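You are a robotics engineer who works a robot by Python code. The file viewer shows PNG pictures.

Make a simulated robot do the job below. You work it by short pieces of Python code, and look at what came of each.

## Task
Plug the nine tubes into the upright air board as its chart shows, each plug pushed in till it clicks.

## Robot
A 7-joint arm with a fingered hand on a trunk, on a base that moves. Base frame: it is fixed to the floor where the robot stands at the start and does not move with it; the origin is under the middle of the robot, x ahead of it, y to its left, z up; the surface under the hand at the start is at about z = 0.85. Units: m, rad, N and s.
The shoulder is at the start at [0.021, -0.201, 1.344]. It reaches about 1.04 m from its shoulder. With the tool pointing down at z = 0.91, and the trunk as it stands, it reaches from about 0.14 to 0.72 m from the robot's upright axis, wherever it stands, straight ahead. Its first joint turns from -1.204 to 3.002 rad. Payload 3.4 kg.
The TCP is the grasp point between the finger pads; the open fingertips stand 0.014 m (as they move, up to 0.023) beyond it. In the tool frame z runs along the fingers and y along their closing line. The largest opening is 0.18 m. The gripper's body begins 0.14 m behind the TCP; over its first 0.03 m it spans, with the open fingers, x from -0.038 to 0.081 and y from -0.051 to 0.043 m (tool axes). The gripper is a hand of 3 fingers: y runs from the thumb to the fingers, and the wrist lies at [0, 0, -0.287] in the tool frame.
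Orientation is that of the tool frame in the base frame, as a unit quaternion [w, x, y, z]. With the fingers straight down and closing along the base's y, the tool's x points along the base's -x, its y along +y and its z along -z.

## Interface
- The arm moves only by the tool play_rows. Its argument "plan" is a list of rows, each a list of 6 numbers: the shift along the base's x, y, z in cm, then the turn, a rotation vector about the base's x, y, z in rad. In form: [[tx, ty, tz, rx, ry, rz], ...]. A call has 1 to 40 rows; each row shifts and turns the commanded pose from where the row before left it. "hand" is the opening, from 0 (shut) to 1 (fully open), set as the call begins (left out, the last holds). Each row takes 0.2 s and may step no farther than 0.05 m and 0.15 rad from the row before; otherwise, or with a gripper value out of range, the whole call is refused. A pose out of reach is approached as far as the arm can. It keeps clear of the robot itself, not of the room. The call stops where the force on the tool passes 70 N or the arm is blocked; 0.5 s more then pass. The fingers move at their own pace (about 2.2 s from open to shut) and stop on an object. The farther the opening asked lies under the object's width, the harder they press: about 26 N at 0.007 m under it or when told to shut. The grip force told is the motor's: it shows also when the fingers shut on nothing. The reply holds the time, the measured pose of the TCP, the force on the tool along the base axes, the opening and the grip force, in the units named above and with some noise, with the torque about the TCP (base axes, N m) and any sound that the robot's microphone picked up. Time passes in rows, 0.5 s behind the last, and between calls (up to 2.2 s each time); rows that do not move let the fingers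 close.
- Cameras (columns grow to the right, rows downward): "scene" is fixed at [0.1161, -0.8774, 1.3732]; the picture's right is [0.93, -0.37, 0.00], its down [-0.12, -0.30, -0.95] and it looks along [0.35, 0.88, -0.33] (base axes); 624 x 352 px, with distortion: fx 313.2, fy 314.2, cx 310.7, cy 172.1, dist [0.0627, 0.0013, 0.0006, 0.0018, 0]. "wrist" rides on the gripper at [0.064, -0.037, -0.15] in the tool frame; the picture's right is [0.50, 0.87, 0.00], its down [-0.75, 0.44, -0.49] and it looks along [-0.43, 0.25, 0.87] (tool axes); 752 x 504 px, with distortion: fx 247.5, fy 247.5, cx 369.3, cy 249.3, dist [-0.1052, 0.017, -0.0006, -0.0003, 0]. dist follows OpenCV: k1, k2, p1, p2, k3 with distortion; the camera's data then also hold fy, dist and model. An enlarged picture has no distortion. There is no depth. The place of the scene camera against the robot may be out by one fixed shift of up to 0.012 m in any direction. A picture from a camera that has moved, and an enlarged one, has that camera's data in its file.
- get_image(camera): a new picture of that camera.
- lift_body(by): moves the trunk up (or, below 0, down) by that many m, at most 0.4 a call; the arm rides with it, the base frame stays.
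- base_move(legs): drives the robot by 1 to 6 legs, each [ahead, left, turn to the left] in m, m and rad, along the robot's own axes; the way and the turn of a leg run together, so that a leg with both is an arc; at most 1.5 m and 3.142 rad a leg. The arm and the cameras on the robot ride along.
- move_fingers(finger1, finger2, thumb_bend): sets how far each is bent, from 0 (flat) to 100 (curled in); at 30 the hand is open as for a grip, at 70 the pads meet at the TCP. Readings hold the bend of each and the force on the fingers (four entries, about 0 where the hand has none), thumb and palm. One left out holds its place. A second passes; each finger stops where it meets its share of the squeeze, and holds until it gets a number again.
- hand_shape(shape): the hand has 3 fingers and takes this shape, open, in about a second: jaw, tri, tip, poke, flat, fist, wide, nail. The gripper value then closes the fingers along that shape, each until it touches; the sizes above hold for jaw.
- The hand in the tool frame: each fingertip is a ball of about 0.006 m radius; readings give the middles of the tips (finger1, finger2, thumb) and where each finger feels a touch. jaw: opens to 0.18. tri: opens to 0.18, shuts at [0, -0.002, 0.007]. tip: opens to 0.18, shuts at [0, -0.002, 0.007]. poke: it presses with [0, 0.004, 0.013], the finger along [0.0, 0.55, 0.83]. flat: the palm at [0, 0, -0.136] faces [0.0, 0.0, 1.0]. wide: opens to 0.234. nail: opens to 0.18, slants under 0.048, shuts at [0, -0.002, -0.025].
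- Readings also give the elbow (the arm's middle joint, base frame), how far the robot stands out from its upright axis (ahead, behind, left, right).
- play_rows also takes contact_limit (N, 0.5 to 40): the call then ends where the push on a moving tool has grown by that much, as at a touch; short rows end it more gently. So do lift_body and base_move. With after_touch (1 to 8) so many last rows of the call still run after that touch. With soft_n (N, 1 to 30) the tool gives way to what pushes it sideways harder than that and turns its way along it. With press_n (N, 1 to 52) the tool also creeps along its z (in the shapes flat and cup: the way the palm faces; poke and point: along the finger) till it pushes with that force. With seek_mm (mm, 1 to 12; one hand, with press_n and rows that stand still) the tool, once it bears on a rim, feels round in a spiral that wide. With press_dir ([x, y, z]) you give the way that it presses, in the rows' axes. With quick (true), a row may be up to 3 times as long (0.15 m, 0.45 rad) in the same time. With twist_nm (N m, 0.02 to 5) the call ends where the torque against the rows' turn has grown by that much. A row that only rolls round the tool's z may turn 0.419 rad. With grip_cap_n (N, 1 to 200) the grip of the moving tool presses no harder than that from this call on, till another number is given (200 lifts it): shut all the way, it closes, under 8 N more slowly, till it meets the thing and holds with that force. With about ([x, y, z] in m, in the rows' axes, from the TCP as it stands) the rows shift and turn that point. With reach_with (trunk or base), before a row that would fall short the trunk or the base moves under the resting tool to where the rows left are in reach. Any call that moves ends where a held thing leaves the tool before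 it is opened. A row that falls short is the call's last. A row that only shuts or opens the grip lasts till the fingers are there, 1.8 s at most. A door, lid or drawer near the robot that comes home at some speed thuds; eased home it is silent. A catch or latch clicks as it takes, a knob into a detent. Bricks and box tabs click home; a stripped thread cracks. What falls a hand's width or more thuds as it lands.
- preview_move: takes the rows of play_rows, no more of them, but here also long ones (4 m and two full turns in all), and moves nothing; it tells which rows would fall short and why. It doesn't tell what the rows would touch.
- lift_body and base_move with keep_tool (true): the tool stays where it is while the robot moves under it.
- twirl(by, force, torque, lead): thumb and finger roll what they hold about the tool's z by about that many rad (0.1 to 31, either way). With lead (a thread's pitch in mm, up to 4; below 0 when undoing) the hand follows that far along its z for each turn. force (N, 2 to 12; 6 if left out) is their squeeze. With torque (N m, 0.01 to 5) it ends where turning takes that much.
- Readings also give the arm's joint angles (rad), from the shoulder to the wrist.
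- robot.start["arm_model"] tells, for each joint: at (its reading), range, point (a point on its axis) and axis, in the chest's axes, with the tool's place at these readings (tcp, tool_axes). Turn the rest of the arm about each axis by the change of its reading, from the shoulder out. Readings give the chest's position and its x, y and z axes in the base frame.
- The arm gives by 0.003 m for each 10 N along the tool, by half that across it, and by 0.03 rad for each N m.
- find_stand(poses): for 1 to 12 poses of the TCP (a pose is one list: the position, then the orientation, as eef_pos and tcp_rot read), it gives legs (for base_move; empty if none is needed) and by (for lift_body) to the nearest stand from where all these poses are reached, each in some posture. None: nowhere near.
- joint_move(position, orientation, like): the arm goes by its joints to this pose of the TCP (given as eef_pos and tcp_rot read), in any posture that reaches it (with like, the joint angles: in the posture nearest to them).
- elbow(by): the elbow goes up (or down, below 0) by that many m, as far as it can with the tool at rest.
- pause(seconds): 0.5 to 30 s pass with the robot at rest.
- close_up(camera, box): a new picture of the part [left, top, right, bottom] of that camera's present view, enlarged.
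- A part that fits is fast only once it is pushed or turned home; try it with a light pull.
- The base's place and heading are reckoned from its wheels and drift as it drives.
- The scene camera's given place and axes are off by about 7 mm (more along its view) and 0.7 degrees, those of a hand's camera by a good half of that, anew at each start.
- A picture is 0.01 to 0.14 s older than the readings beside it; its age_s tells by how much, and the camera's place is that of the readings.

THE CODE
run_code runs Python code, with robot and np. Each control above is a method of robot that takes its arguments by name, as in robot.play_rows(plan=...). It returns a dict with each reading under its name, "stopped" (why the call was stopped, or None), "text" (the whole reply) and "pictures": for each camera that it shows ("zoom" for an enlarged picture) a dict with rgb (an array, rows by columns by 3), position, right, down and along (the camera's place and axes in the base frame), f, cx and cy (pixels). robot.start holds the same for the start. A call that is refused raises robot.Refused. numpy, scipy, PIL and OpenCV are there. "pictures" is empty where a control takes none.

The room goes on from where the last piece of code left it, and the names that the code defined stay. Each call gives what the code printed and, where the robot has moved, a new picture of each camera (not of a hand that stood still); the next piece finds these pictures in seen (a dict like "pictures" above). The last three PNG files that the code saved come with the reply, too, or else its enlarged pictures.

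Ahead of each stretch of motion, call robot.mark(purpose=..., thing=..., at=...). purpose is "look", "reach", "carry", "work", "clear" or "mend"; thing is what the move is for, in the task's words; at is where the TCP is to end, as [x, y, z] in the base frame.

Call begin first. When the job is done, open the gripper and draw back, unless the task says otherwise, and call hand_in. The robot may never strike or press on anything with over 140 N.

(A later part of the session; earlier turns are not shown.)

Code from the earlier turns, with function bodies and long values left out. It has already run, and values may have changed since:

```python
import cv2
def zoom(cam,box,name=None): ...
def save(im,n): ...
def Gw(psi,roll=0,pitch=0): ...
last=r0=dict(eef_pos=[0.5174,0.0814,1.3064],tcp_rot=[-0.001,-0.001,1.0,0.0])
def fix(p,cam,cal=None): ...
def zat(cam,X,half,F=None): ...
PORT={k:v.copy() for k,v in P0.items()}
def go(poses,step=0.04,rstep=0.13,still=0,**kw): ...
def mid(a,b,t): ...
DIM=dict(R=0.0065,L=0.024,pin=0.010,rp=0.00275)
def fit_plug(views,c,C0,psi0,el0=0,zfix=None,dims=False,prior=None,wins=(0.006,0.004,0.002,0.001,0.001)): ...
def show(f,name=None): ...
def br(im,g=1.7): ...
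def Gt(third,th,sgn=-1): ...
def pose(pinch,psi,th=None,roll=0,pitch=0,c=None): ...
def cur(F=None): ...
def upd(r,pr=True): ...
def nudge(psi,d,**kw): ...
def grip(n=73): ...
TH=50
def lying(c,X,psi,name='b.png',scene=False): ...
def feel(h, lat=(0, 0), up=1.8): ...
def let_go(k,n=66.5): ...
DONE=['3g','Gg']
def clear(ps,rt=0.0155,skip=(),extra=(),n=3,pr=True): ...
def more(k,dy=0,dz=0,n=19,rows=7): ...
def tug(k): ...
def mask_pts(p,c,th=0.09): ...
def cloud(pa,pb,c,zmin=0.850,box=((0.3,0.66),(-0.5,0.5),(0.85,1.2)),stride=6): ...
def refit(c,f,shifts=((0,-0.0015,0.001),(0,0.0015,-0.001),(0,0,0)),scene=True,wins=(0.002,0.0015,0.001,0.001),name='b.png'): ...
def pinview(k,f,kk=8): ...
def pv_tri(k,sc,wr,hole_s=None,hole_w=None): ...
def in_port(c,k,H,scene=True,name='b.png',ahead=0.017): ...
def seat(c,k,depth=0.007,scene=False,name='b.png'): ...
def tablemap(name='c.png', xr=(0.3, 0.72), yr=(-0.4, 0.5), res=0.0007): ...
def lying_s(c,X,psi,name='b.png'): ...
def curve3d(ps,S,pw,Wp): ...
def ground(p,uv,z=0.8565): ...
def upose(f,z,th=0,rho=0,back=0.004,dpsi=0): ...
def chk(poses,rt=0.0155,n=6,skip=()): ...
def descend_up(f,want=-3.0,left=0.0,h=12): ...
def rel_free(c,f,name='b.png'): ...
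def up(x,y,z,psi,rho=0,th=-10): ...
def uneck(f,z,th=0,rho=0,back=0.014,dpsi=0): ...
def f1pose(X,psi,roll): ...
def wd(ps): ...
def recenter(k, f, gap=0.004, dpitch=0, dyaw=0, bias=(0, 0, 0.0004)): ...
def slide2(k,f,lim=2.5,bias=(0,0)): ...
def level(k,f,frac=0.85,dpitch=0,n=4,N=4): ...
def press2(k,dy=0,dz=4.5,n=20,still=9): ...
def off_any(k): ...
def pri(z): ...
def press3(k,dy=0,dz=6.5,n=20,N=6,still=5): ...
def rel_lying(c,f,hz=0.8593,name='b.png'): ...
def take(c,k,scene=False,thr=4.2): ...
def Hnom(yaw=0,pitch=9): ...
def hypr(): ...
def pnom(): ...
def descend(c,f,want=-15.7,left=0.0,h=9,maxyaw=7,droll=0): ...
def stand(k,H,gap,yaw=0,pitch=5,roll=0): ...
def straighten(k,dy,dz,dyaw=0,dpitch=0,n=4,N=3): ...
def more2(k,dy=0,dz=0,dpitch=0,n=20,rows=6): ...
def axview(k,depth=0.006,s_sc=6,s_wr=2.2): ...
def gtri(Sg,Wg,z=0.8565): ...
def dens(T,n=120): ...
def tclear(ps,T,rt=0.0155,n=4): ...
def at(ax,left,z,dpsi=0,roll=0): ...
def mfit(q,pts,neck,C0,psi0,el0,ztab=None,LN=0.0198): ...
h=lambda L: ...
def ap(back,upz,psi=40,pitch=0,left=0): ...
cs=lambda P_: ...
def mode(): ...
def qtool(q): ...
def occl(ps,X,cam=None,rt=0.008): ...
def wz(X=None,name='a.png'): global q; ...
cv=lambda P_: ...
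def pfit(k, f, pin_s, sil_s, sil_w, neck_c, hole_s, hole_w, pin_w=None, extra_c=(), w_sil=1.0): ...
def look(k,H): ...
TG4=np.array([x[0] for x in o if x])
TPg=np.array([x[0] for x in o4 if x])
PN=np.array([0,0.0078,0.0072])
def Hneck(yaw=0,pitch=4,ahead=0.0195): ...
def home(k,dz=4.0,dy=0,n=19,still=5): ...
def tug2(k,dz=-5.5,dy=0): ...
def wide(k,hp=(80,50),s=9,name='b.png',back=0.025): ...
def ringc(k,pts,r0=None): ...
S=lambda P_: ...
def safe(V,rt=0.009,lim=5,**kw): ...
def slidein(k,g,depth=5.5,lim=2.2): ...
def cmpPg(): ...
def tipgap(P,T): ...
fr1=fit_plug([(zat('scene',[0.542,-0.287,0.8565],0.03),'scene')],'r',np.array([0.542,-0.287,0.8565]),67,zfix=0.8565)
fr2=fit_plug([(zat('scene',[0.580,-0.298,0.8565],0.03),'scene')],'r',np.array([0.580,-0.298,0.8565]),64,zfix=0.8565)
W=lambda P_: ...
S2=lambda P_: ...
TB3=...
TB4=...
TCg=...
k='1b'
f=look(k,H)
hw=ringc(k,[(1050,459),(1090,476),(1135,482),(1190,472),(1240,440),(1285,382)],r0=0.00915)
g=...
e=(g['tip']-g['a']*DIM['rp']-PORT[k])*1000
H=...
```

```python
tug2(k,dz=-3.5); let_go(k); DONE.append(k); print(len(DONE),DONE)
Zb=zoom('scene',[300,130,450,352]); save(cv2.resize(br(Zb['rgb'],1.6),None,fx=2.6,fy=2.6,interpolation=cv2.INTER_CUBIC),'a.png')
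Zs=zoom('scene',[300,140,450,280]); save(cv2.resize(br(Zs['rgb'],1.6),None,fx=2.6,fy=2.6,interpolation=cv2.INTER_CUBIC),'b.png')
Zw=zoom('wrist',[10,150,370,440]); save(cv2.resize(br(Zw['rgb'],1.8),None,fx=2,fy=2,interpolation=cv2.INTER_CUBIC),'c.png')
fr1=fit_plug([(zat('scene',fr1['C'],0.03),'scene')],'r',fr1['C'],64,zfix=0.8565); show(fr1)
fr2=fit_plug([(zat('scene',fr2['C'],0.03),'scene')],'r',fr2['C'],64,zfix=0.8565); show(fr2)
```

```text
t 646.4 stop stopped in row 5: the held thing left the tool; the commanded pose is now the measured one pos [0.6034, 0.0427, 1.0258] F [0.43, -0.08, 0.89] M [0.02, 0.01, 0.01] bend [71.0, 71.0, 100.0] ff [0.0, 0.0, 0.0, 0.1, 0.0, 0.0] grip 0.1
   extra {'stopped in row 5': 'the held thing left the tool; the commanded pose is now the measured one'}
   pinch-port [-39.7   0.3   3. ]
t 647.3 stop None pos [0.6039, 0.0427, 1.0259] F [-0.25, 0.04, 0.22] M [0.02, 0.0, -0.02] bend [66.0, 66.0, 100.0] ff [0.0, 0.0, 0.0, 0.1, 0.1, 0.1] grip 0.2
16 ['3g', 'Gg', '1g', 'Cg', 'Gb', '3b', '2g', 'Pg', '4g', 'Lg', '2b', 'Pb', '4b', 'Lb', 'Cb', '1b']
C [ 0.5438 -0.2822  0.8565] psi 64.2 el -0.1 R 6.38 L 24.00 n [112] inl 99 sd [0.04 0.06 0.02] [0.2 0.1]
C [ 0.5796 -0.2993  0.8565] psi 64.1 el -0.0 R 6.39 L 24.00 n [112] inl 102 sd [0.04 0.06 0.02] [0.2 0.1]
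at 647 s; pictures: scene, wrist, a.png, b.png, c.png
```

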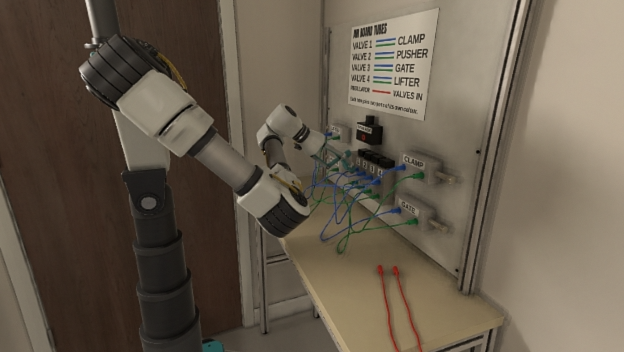

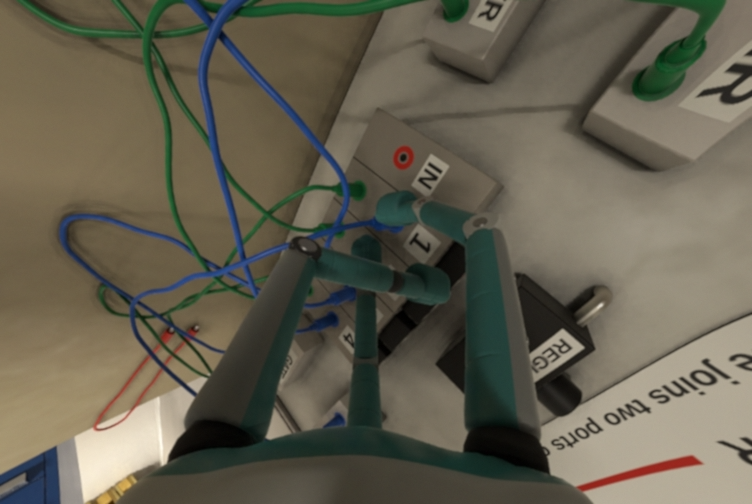

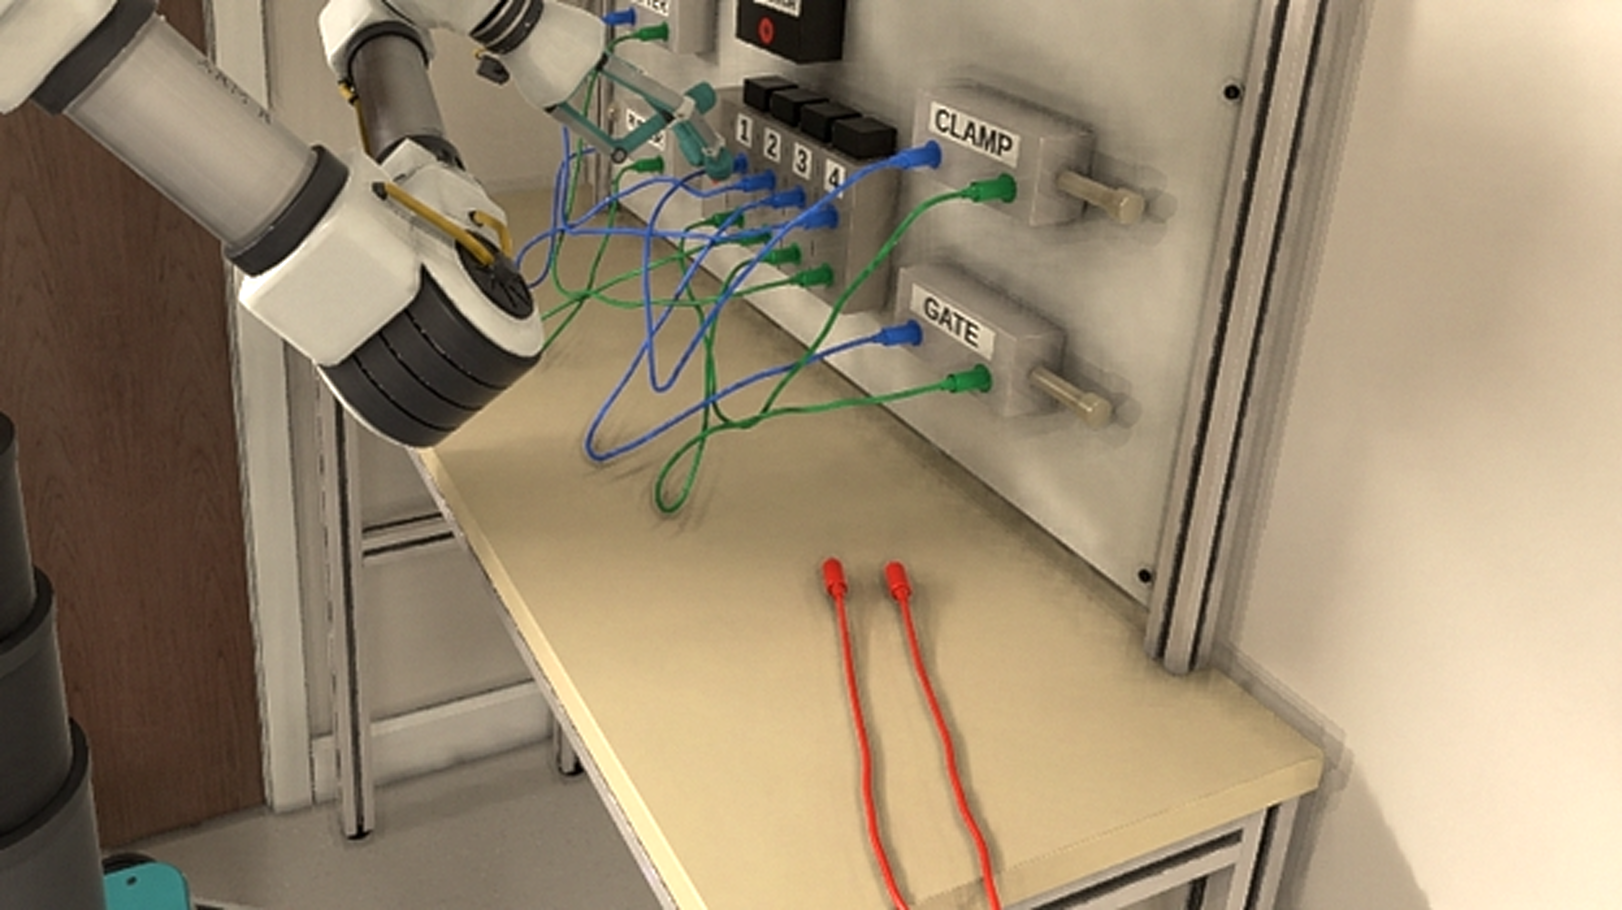

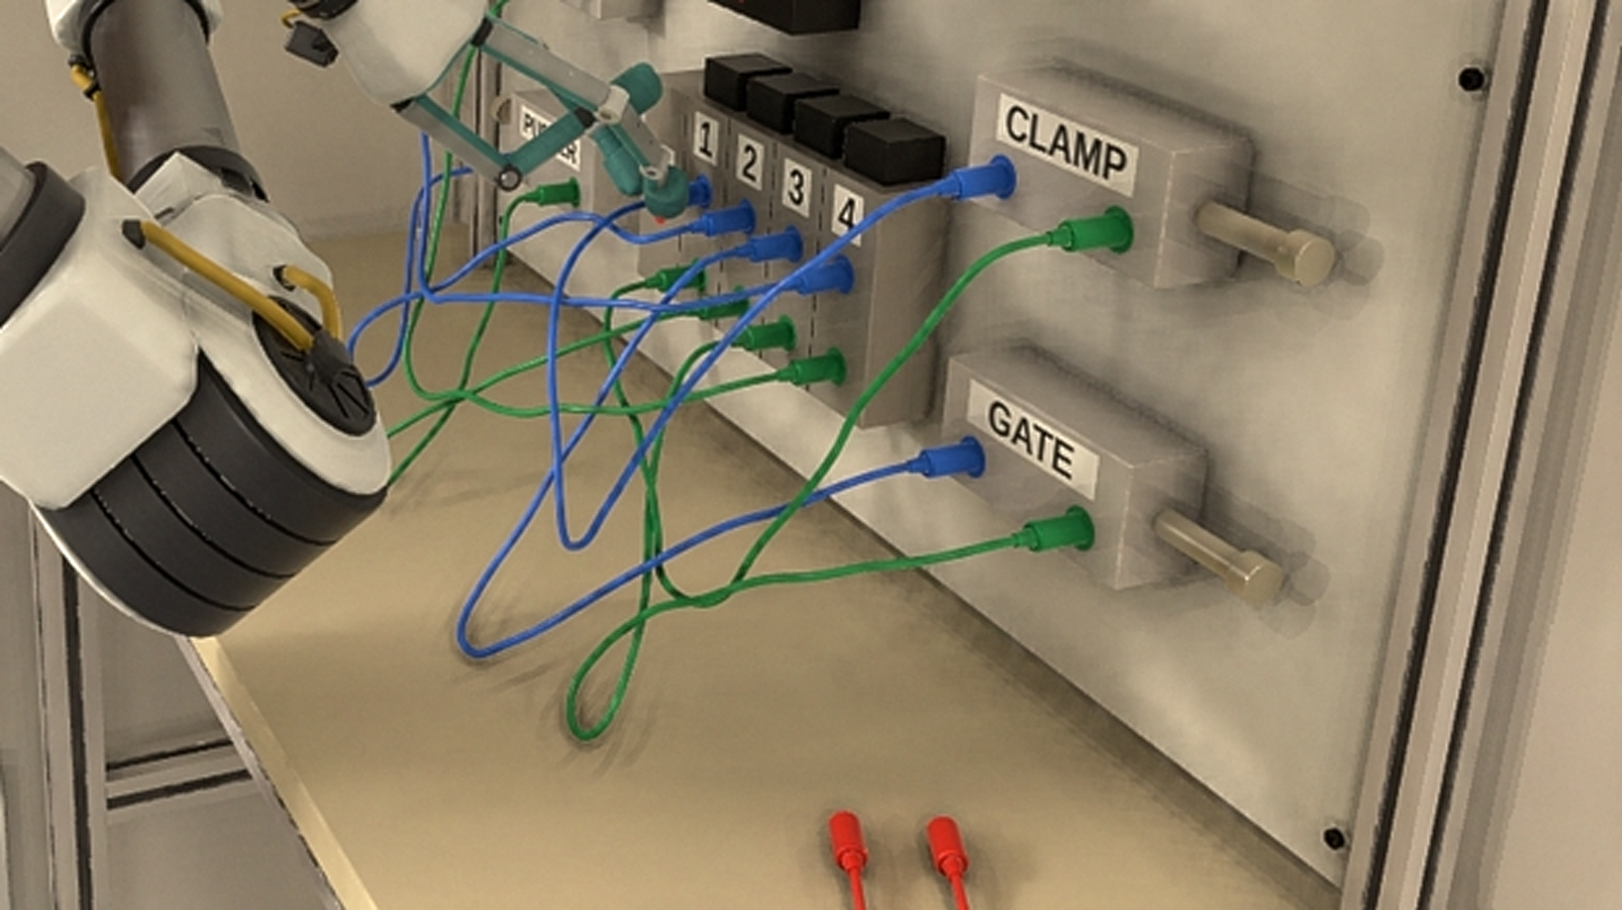

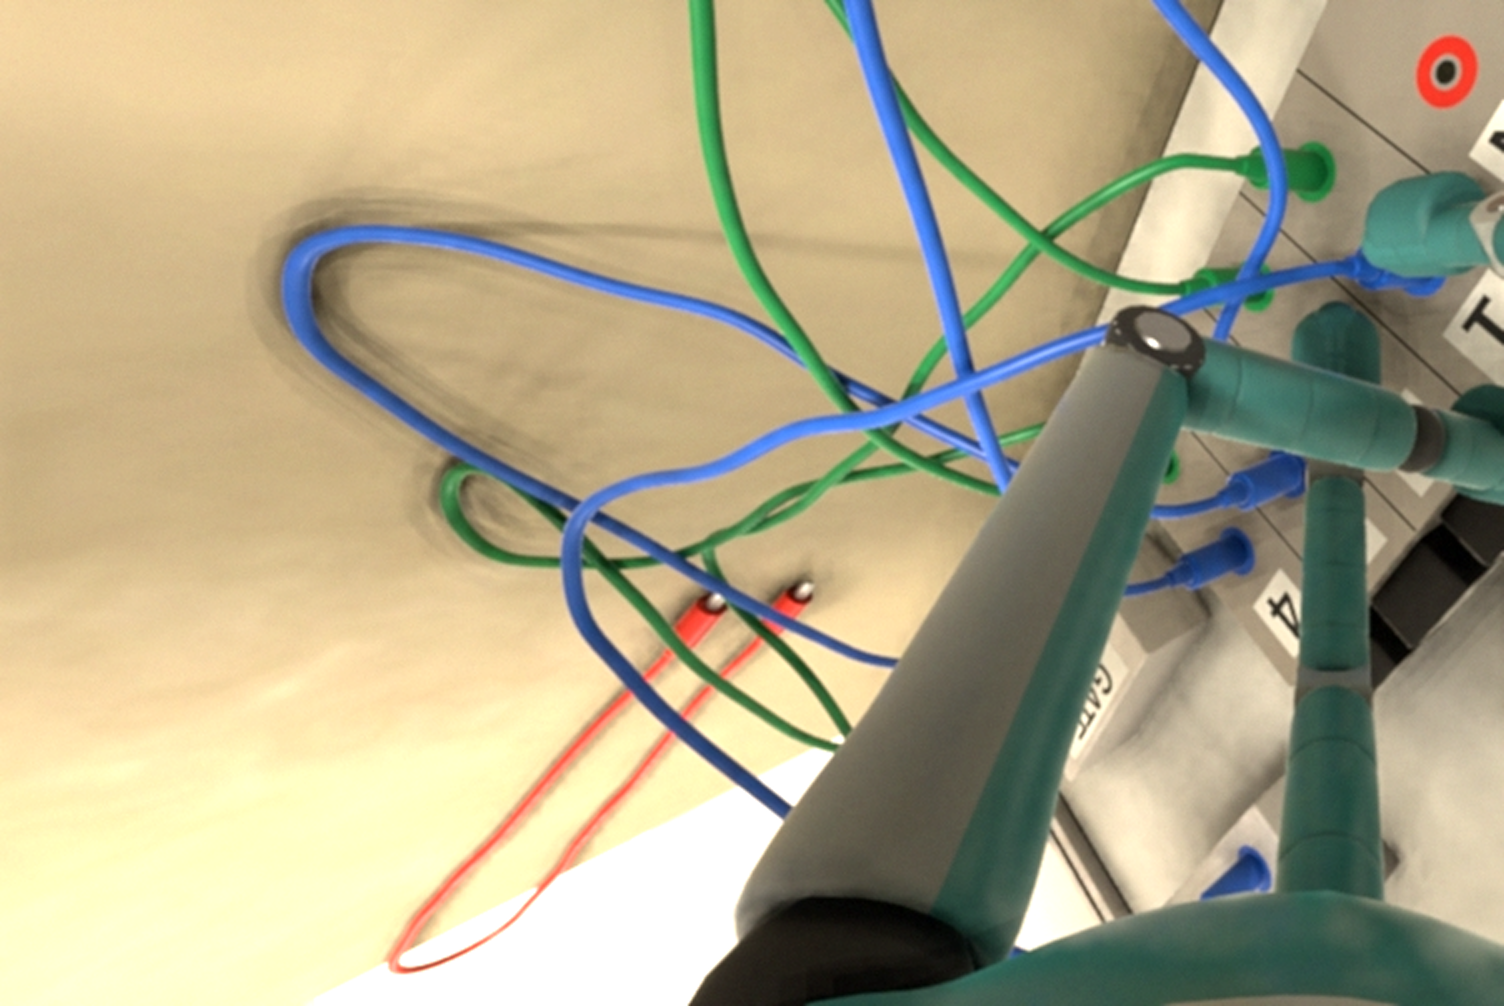

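```python
pw=fix(Zw,'wrist'); ps=fix(Zs,'scene')
print('B1'); o=curve3d(ps,S2([(620,212),(580,245),(557,300),(552,380),(556,460),(565,530),(585,542),(625,475),(680,395),(740,325),(800,272)]),pw,W([(1340,268),(1240,290),(1100,335),(980,380),(880,418),(800,430),(720,468),(630,485),(585,512),(570,570),(590,635),(650,697),(720,760),(788,815)]))
print('Gg'); o=curve3d(ps,S2([(900,565),(820,577),(740,587),(680,603),(620,635),(580,680),(575,725),(600,732),(630,680)]),pw,W([(835,745),(770,718),(700,670),(640,603),(570,535),(510,482),(465,466),(447,495),(470,540),(520,560),(620,563),(700,548),(750,520),(800,492),(900,470)]))
print('Gb'); o=curve3d(ps,S2([(820,495),(740,522),(660,562),(570,612),(490,653),(462,635),(490,570),(550,480)]),pw,W([(895,663),(830,642),(740,597),(650,548),(560,498),(450,440),(350,375),(300,320),(298,260),(370,232),(480,247),(600,286),(720,312),(800,358),(900,410),(1010,465)]))
```

```text
B1
[238.  81.] [[0.598, 0.04, 1.018]]
[223.  94.] [[0.567, 0.023, 1.009]]
[214. 115.] [[0.54, -0.006, 0.992], [0.504, -0.079, 1.024]]
[212. 146.] [[0.522, -0.041, 0.966], [0.497, -0.091, 0.99]]
[214. 177.] [[0.509, -0.075, 0.94], [0.493, -0.106, 0.957]]
[217. 204.] []
[225. 208.] [[0.509, -0.108, 0.913], [0.496, -0.132, 0.927]]
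[240. 182.] [[0.543, -0.08, 0.929], [0.507, -0.147, 0.966]]
[261. 152.] [[0.59, -0.047, 0.95]]
[284. 125.] [[0.644, -0.011, 0.967]]
[307. 104.] []
Gg
[346. 217.] []
[315. 222.] [[0.553, -0.234, 0.951]]
[284. 225.] [[0.532, -0.207, 0.936], [0.568, -0.149, 0.899]]
[261. 232.] [[0.518, -0.182, 0.919], [0.531, -0.159, 0.903]]
[238. 244.] [[0.503, -0.157, 0.892], [0.5, -0.161, 0.894]]
[223. 261.] [[0.489, -0.146, 0.866], [0.482, -0.16, 0.875]]
[221. 279.] []
[230. 281.] [[0.491, -0.165, 0.849], [0.483, -0.179, 0.86]]
[242. 261.] [[0.503, -0.169, 0.876], [0.498, -0.176, 0.881]]
Gb
[315. 190.] [[0.621, -0.129, 0.926]]
[284. 200.] [[0.552, -0.172, 0.947], [0.59, -0.11, 0.909]]
[254. 216.] [[0.525, -0.15, 0.921], [0.558, -0.092, 0.885]]
[219. 235.] [[0.494, -0.125, 0.889], [0.516, -0.079, 0.859]]
[188. 251.] [[0.466, -0.098, 0.858], [0.478, -0.072, 0.84]]
[177. 244.] []
[188. 219.] [[0.472, -0.082, 0.892], [0.486, -0.051, 0.873]]
[211. 184.] [[0.499, -0.089, 0.938], [0.521, -0.043, 0.913]]
at 647 s; pictures: none, as the robot has not moved
```

```python
TB1=np.array([(0.614,0.044,1.021),(0.598,0.04,1.018),(0.567,0.023,1.009),(0.54,-0.006,0.992),(0.522,-0.041,0.966),(0.509,-0.075,0.94),(0.498,-0.105,0.922),(0.496,-0.132,0.927),(0.507,-0.147,0.966),(0.525,-0.165,1.01),(0.548,-0.18,1.05),(0.575,-0.192,1.085),(0.612,-0.2,1.103)])
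TGg=np.array([(0.614,-0.272,0.973),(0.58,-0.258,0.965),(0.553,-0.234,0.951),(0.532,-0.207,0.936),(0.518,-0.182,0.919),(0.50,-0.161,0.894),(0.482,-0.16,0.875),(0.48,-0.175,0.857),(0.498,-0.176,0.881),(0.53,-0.13,0.9)])
TGb=np.array([(0.614,-0.2,0.973),(0.58,-0.19,0.963),(0.552,-0.172,0.947),(0.525,-0.15,0.921),(0.494,-0.125,0.889),(0.466,-0.098,0.858),(0.46,-0.085,0.865),(0.472,-0.082,0.892),(0.499,-0.089,0.938),(0.55,-0.065,0.99),(0.612,-0.046,1.02)])
TT=dict(B1=TB1,B3=TB3,B4=TB4,Gg=TGg,Gb=TGb,Cg=TCg,Lg=TG4,Pg=TPg)
def tubes(V,rt=0.0155,tip=False):
    a=cur()
    for b in V:
        best=(999,)
        for t in (0.5,1.0):
            P=mid(a,b,t)
            for n_,T in TT.items():
                x=tclear(P,T,rt=rt,n=1)[0]; best=min(best,(x[1],n_,x[0]))
                if tip: best=min(best,(tipgap(P,T)-6,n_,'plug'))
        print('  ',(b[0]+b[1]@PN).round(3),'wd',wd(b),best); a=b
k='IN'; c='r'; f=fr1; N=f['C']-f['a']*0.0175
V=[pose([0.610,0.043,1.044],-1,pitch=1,c=PN),pose([0.572,0.032,1.06],14,c=PN),pose([0.515,-0.02,1.055],52,c=PN),pose([0.455,-0.12,1.015],74,c=PN),pose([0.455,-0.24,0.955],72,c=PN),pose([0.515,-0.305,0.905],65,c=PN),pose([N[0],N[1],0.882],64,c=PN)]
tubes(V); ok=safe(V,rt=0.0155,skip=('1b',)); print(ok)
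```

```text
[0.61  0.043 1.044] wd 0.455 (10, 'B1', 'f1dist')
   [0.572 0.032 1.06 ] wd 0.388 (28, 'B1', 'f1dist')
   [ 0.515 -0.02   1.055] wd 0.369 (49, 'B1', 'f1dist')
   [ 0.455 -0.12   1.015] wd 0.423 (46, 'B1', 'f2thim')
   [ 0.455 -0.24   0.955] wd 0.491 (40, 'B1', 'f2thim')
   [ 0.515 -0.305  0.905] wd 0.566 (58, 'Gg', 'f2thim')
   [ 0.536 -0.298  0.882] wd 0.585 (53, 'Gg', 'thtip')
   clearance per leg [14, 24, 37, 67, 96, 77, 61] | every row is in reach
True
at 647 s; pictures: scene, wrist
```

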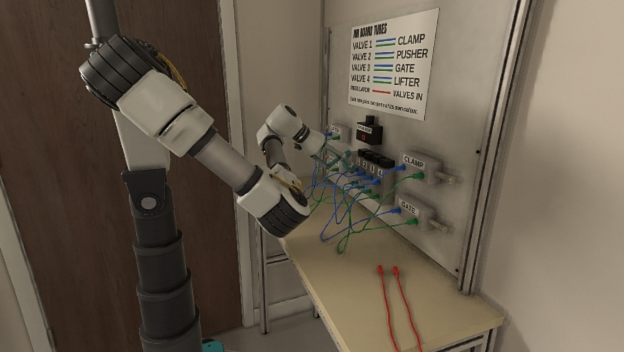

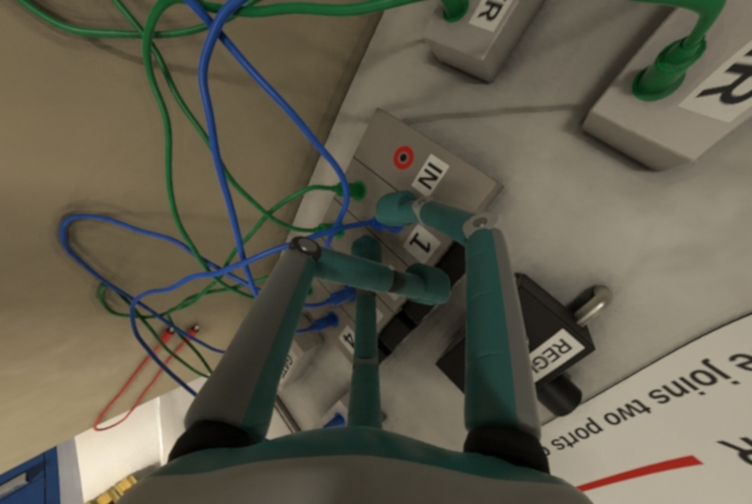

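```python
robot.mark(purpose='reach',thing='red tube, first plug',at=[float(x) for x in V[-1][0]])
go(V,step=0.04,still=1); print(last['elbow'])
f=lying('r',f['C'],f['psi']); print((Gw(f['psi']).T@(pnom()-f['C'])*1000).round(1))
```

```text
t 651.7 stop None pos [0.5299, -0.3073, 0.88] F [-0.2, -0.3, -0.3] M [-0.01, 0.01, -0.03] bend [66.0, 66.0, 100.0] ff [0.1, 0.0, 0.0, 0.0, 0.1, 0.0] grip 0.0
   err mm [-1.1 -1.5  1.6] deg [0.33 0.24 0.06] q [0.684, 1.286, -1.098, 1.714, 2.162, -0.691, -1.248]
[0.116, -0.5612, 1.2476]
Traceback (most recent call last):
  File "code18", line 51, in fit_plug
    E=[edges(q,c,z[:3],axis(z[3],z[4]),z[5],z[6],win) for q in qs]
       ~~~~~^^^^^^^^^^^^^^^^^^^^^^^^^^^^^^^^^^^^^^^^^
  File "code18", line 26, in edges
    S=q['_s'+c]; poly=hull(q,C,a,R,L); cl=np.vstack([poly,poly[:1]]); sl=np.r_[0,np.cumsum(np.linalg.norm(np.diff(cl,axis=0),axis=1))]
                      ~~~~^^^^^^^^^^^
  File "code35", line 3, in hull
    uv=proj(q,np.vstack([circ(C+a*L/2,a,R-0.0003),circ(C+a*(L/2-0.0003),a,R),circ(C-a*(L/2-0.0012),a,R),circ(C-a*L/2,a,R-0.0012)]))
                         ~~~~^^^^^^^^^^^^^^^^^^^^
  File "code18", line 9, in circ
    e,f=basis(a); return C+r*(np.cos(TT)*e+np.sin(TT)*f)
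                              ~~~~~~^^^^
TypeError: loop of ufunc does not support argument 0 of type dict which has no callable cos method
at 652 s; pictures: scene, wrist, 3782_zoom.png
```

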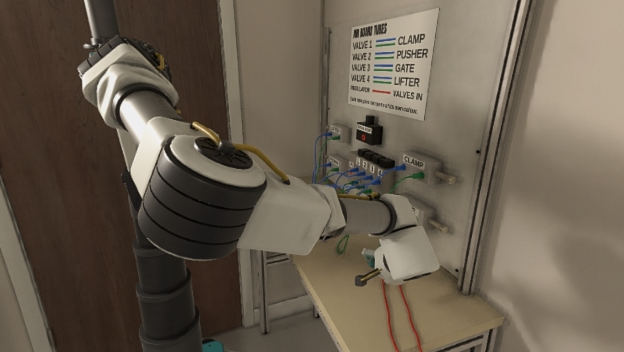

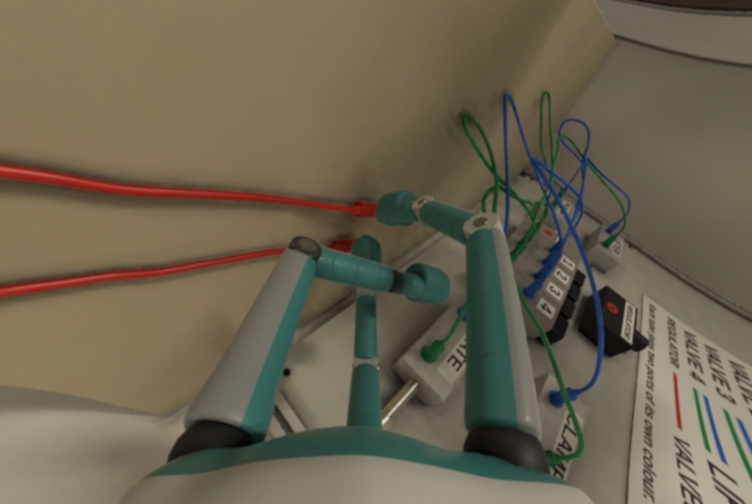

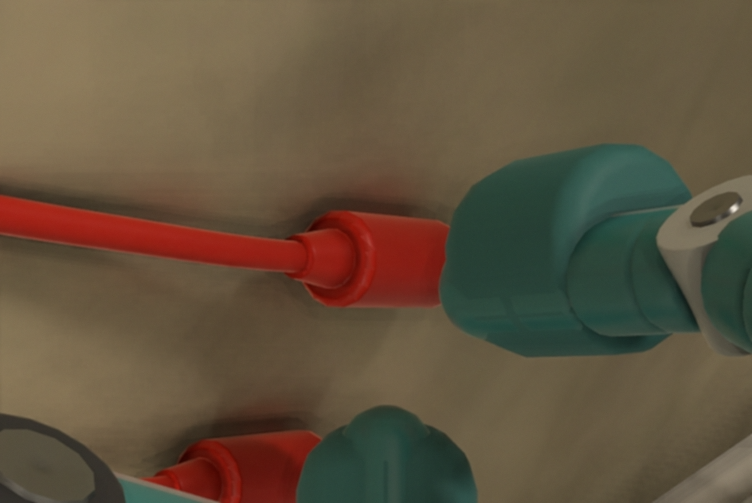

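```python
TUBES=TT; TT=np.linspace(0,2*np.pi,48,endpoint=False)[:,None]
def tubes(V,rt=0.0155,tip=False):
    a=cur()
    for b in V:
        best=(999,)
        for t in (0.5,1.0):
            P=mid(a,b,t)
            for n_,T in TUBES.items():
                x=tclear(P,T,rt=rt,n=1)[0]; best=min(best,(x[1],n_,x[0]))
                if tip: best=min(best,(tipgap(P,T)-6,n_,'plug'))
        print('  ',(b[0]+b[1]@PN).round(3),'wd',wd(b),best); a=b
f=lying('r',f['C'],f['psi']); print((Gw(f['psi']).T@(pnom()-f['C'])*1000).round(1))
```

```text
C [ 0.5448 -0.281   0.8565] psi 64.4 el 0.0 R 6.41 L 24.00 n [79] inl 73 sd [0.06 0.09 0.02] [0.2 0.1]
pinch rel to plug [-21.3   1.1  27.2]
[-20.8   0.9  27.1]
at 652 s; pictures: b.png
```

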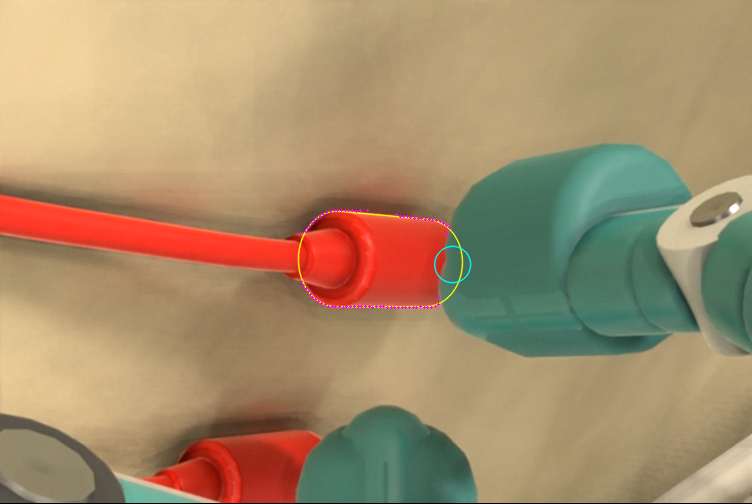

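```python
feel(26,(2.0,2.6),up=1.7); wz(name='c.png'); print((Gw(f['psi']).T@(pnom()-f['C'])*1000).round(1))
```

```text
t 655.2 stop None pos [0.5323, -0.3057, 0.8572] F [0.0, 0.3, -0.6] M [0.03, -0.01, 0.0] bend [66.0, 66.0, 100.0] ff [0.0, 0.1, 0.0, 0.0, 0.0, 0.0] grip 0.0
   extra {'a touch in row 11; it went on from row 16': ''}
   tips [[0.0129, 0.0078, 0.0072], [-0.0128, 0.0066, 0.0069]] [0.8581 0.8573]
[-17.1  -0.5   1.6]
at 655 s; pictures: scene, wrist, c.png
```

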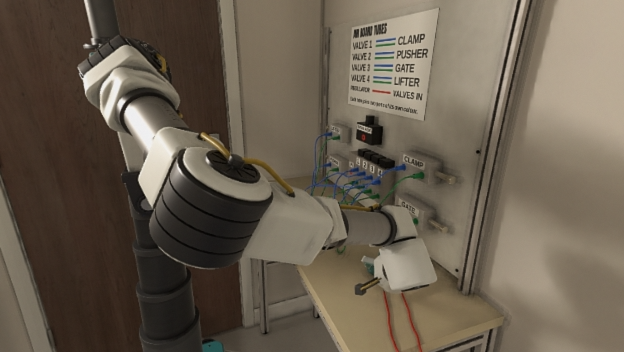

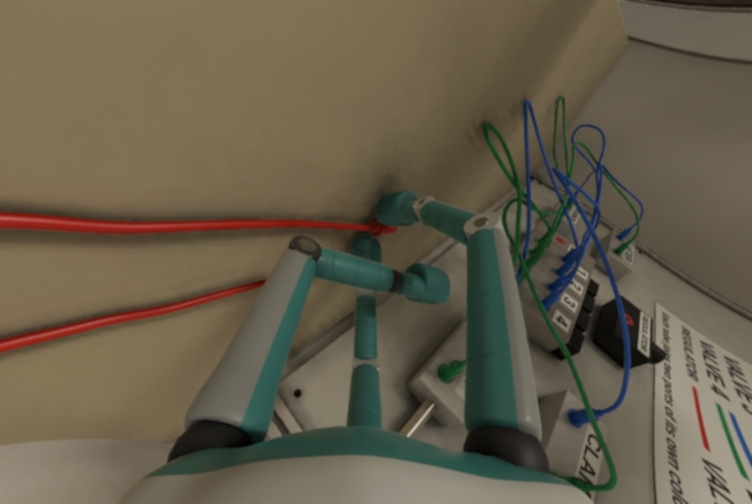

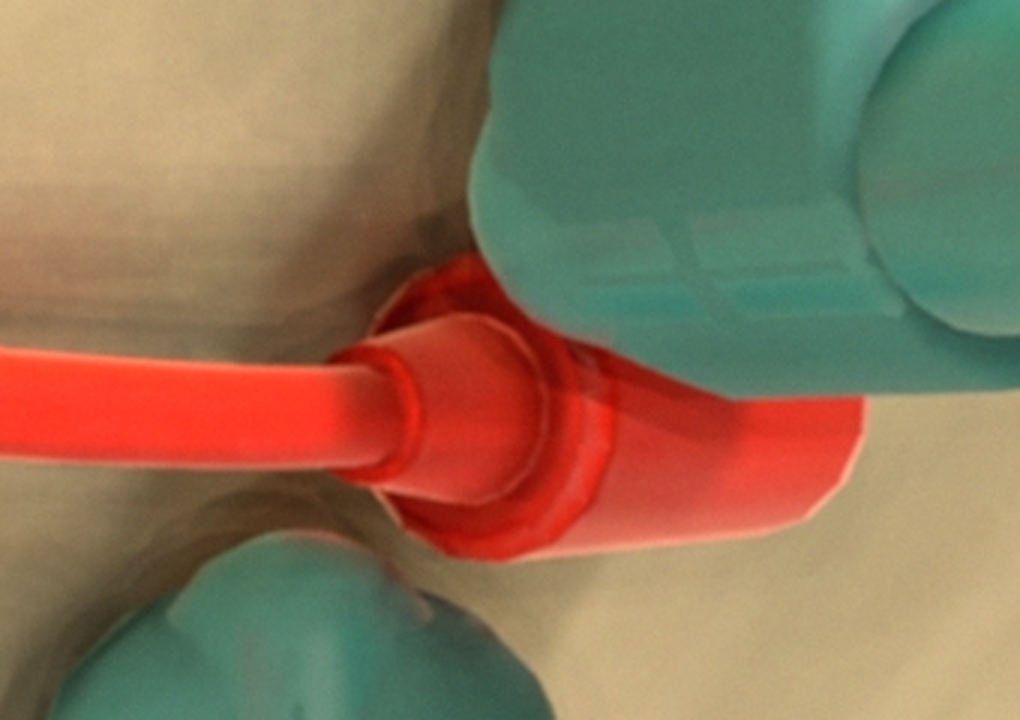

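```python
nudge(64,[-1.3,1.1,0.0]); wz(name='a.png')
ok=grip(73); mode()
if ok:
    robot.mark(purpose='carry',thing='red tube plug to VALVES IN port',at=[0.598,0.091,1.0])
    upd(robot.play_rows(plan=[[0,0,0.25,0,0,0],[-0.05,0,0.5,0,0,0],[-0.2,0.1,0.7,0,0,0]],grip_cap_n=12)); mode()
wz(name='c.png')
```

```text
t 655.9 stop None pos [0.5308, -0.3064, 0.8575] F [1.7, 0.0, 0.2] M [0.0, -0.03, 0.03] bend [66.0, 66.0, 100.0] ff [0.1, 0.1, 0.0, 0.1, 0.1, 0.1] grip 0.0
t 656.8 stop None pos [0.5313, -0.3055, 0.8584] F [-0.11, 0.16, 0.83] M [0.05, -0.02, 0.01] bend [70.0, 70.0, 100.0] ff [5.9, 5.3, 0.0, 0.0, 0.0, 0.0] grip 5.5
   extra {'touch': [[0.004, 0.002, 0.008], [-0.0043, 0.002, 0.0095], None]}
   tips [[0.0074, 0.0016, 0.0046], [-0.0077, 0.0032, 0.0051]] [0.8562 0.857 ]
   MODE ff [5.9, 5.3] sep 15.2 y 1.6 3.2 fw 2.7 up -2.8 lat 4.2
t 657.8 stop None pos [0.5286, -0.3051, 0.8711] F [-1.0, 1.1, 0.0] M [0.0, 0.04, 0.01] bend [70.0, 70.0, 100.0] ff [4.4, 4.4, 0.1, 0.1, 0.1, 0.1] grip 4.5
   extra {'touch': [[0.0019, 0.0025, 0.0068], [-0.0038, 0.0018, 0.0077], None]}
   MODE ff [4.4, 4.4] sep 15.4 y 1.5 2.2 fw 1.8 up -1.2 lat 2.8
at 658 s; pictures: scene, wrist, a.png, c.png
```

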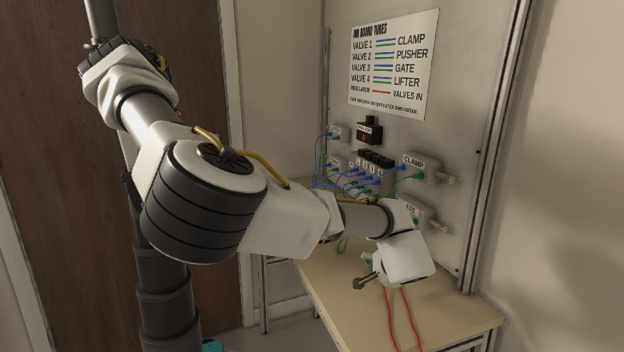

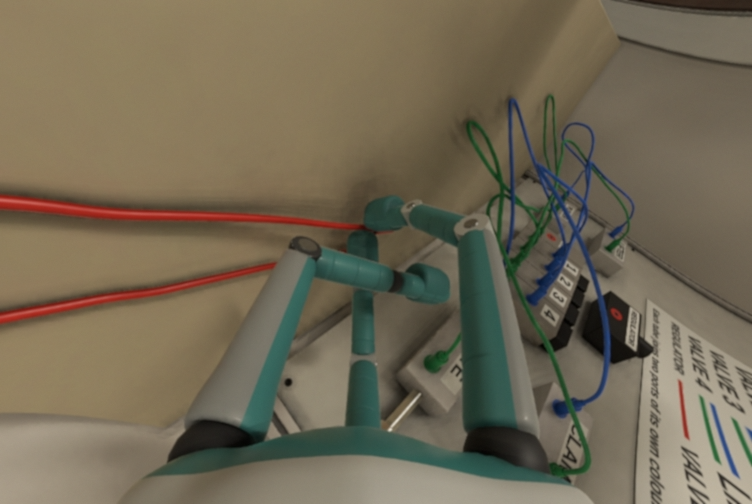

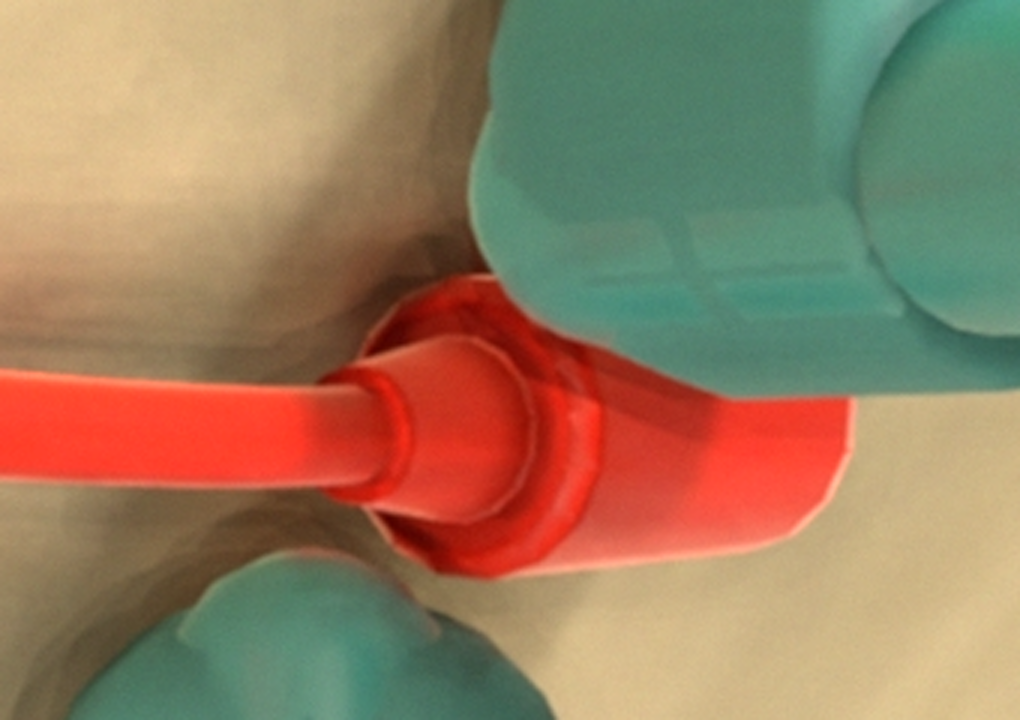

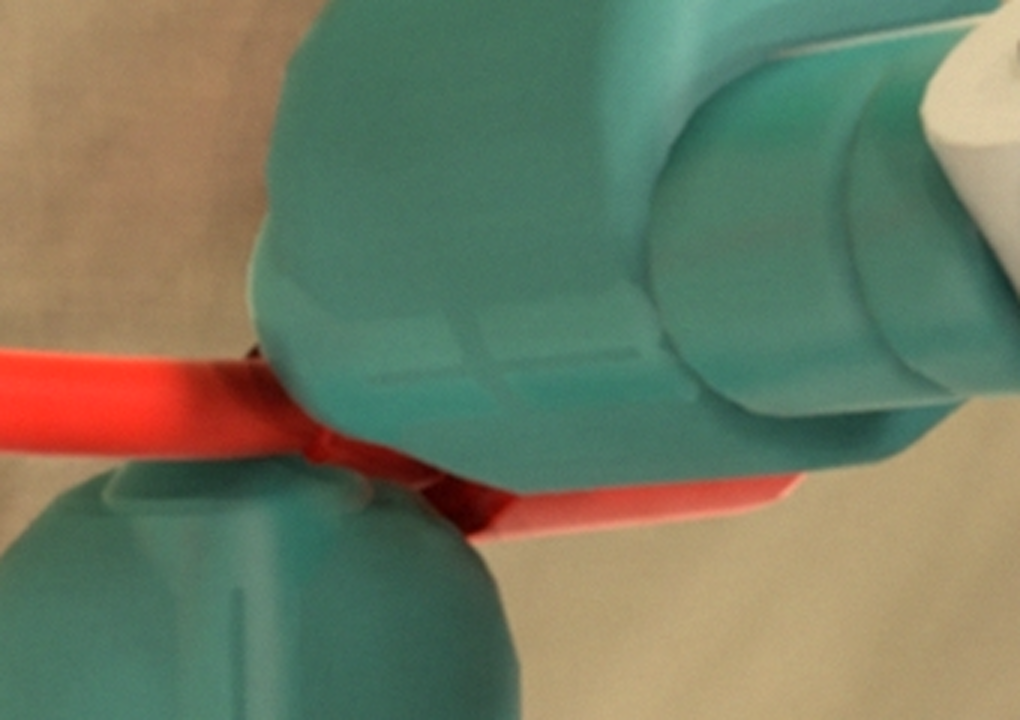

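```python
H=Hneck(1,2); H['C']=H['C']+Gt('th',TH)@np.array([-0.0015,-0.0005,-0.001]); H['tip']=H['C']+H['a']*0.022
for roll in (0,-6,-12):
  for yaw in (0,-5):
    for gap in (0.010,-0.016):
        P=stand(k,H,gap,yaw,1,roll); print(roll,yaw,gap,end=''); clear(P,rt=0.009,pr=True,n=2); print('        ',[(n_,)+tclear(P,TUBES[n_],rt=0.009,n=1)[0][:2] for n_ in ('B1','B3','B4','Lg')])
Pf=stand(k,H,0.010,-1,1,-7); Pp=stand(k,H,0.016,0,1,-6); Pp=(Pp[0]+[0,0,0.014],Pp[1])
V=[pose([0.49,-0.28,0.895],68,c=PN),pose([0.435,-0.225,0.93],76,c=PN),pose([0.42,-0.15,0.965],80,c=PN),pose([0.435,-0.05,1.005],75,c=PN),pose([0.48,0.045,1.04],55,c=PN),pose([0.53,0.08,1.042],26,c=PN),pose([0.572,0.091,1.032],6,roll=-4,c=PN),Pp,Pf]
tubes(V,rt=0.009,tip=True); print(safe(V))
```

```text
0 0 0.01   clear [(8, '1btube', 'f2mid'), (24, '1bplug', 'f2thim')]
         [('B1', 'f2mid', 15), ('B3', 'f2thim', 1), ('B4', 'thprox', 40), ('Lg', 'f1prox', 20)]
0 0 -0.016   clear [(6, '1btube', 'f2mid'), (8, '1bplug', 'f2mid')]
         [('B1', 'f2mid', 8), ('B3', 'thprox', 16), ('B4', 'thprox', 48), ('Lg', 'f1prox', 29)]
0 -5 0.01   clear [(14, '1btube', 'f2mid'), (28, '1bplug', 'f2thim')]
         [('B1', 'f2mid', 20), ('B3', 'f2thim', 3), ('B4', 'thprox', 38), ('Lg', 'f1prox', 15)]
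0 -5 -0.016   clear [(11, '1btube', 'f2mid'), (11, 'valve', 'f1thim')]
         [('B1', 'f2mid', 12), ('B3', 'f2mid', 18), ('B4', 'thprox', 41), ('Lg', 'f1prox', 24)]
-6 0 0.01   clear [(12, '1btube', 'f2mid'), (25, '1bplug', 'f2thim')]
         [('B1', 'f2thim', 19), ('B3', 'f2thim', 3), ('B4', 'f1prox', 38), ('Lg', 'f1prox', 12)]
-6 0 -0.016   clear [(11, '1bplug', 'f2mid'), (11, '1btube', 'f2mid')]
         [('B1', 'f2mid', 12), ('B3', 'thprox', 16), ('B4', 'thprox', 48), ('Lg', 'f1prox', 22)]
-6 -5 0.01   clear [(17, '1btube', 'f2mid'), (28, '1bplug', 'f2thim')]
         [('B1', 'f2thim', 23), ('B3', 'f2thim', 5), ('B4', 'f1prox', 35), ('Lg', 'f1prox', 7)]
-6 -5 -0.016   clear [(11, 'valve', 'f1thim'), (15, '1btube', 'f2mid')]
         [('B1', 'f2mid', 16), ('B3', 'thprox', 21), ('B4', 'thprox', 40), ('Lg', 'f1prox', 16)]
-12 0 0.01   clear [(17, '1btube', 'f2mid'), (26, '1bplug', 'f2thim')]
         [('B1', 'f2thim', 21), ('B3', 'f2thim', 5), ('B4', 'f1prox', 30), ('Lg', 'f1prox', 3)]
-12 0 -0.016   clear [(12, 'valve', 'thtip'), (13, '1bplug', 'f2thim')]
         [('B1', 'f2mid', 16), ('B3', 'thprox', 17), ('B4', 'f1prox', 42), ('Lg', 'f1prox', 14)]
-12 -5 0.01   clear [(21, '1btube', 'f2thim'), (29, '1bplug', 'f2thim')]
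         [('B1', 'f2thim', 25), ('B3', 'f2thim', 7), ('B4', 'f1prox', 27), ('Lg', 'f1prox', 0)]
-12 -5 -0.016   clear [(11, 'valve', 'thtip'), (17, '1bplug', 'f2thim')]
         [('B1', 'f2mid', 21), ('B3', 'thprox', 21), ('B4', 'thprox', 38), ('Lg', 'f1prox', 8)]
   [ 0.49  -0.28   0.895] wd 0.55 (58, 'Gg', 'thtip')
   [ 0.435 -0.225  0.93 ] wd 0.493 (51, 'Gg', 'plug')
   [ 0.42  -0.15   0.965] wd 0.446 (58, 'B1', 'f2thim')
   [ 0.435 -0.05   1.005] wd 0.395 (61, 'B1', 'f2prox')
   [0.48  0.045 1.04 ] wd 0.355 (59, 'B4', 'f2thim')
   [0.53  0.08  1.042] wd 0.373 (37, 'B3', 'plug')
   [0.572 0.091 1.032] wd 0.447 (19, 'B3', 'f2thim')
   [0.598 0.091 1.015] wd 0.492 (8, 'B3', 'f2thim')
   [0.604 0.091 1.001] wd 0.506 (3, 'B3', 'f2thim')
   clearance per leg [68, 92, 117, 123, 95, 56, 31, 16, 14] | every row is in reach
True
at 658 s; pictures: scene, wrist
```

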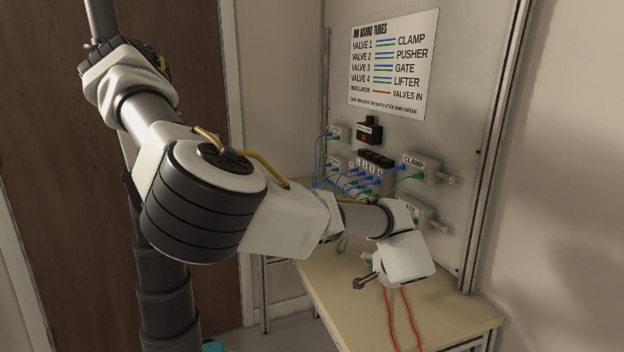

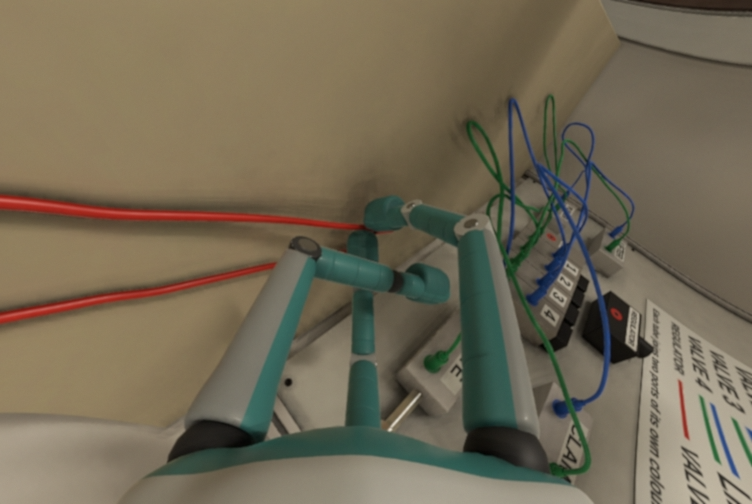

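```python
V[4]=pose([0.483,0.045,1.038],59,c=PN); V[5]=pose([0.535,0.082,1.042],26,c=PN)
r=go(V,step=0.03,rstep=0.11,still=1); mode(); print(last['elbow'])
if not r['stopped']: f=look(k,H)
```

```text
t 663.6 stop None pos [0.5922, 0.0894, 1.0001] F [0.4, -0.6, -0.5] M [-0.04, 0.0, -0.03] bend [71.0, 70.0, 100.0] ff [3.9, 4.0, 0.0, 0.0, 0.0, 0.1] grip 3.8
   extra {'touch': [[0.0012, 0.0022, 0.0072], [-0.0035, 0.0012, 0.0064], None]}
   err mm [-1.2 -1.7  1.3] deg [-0.15  0.21 -0.05] q [0.712, 0.093, -1.295, 1.829, -0.147, -1.791, 1.187]
   MODE ff [3.9, 4.0] sep 14.9 y 0.4 2.2 fw 2.2 up -1.3 lat 2.4
[0.2785, -0.2056, 1.0551]
   predicted psi 0.2 el 0.7 ball-port [-13.9  -1.8   1.1]
split at 720
at 664 s; pictures: scene, wrist, a.png, c.png
```

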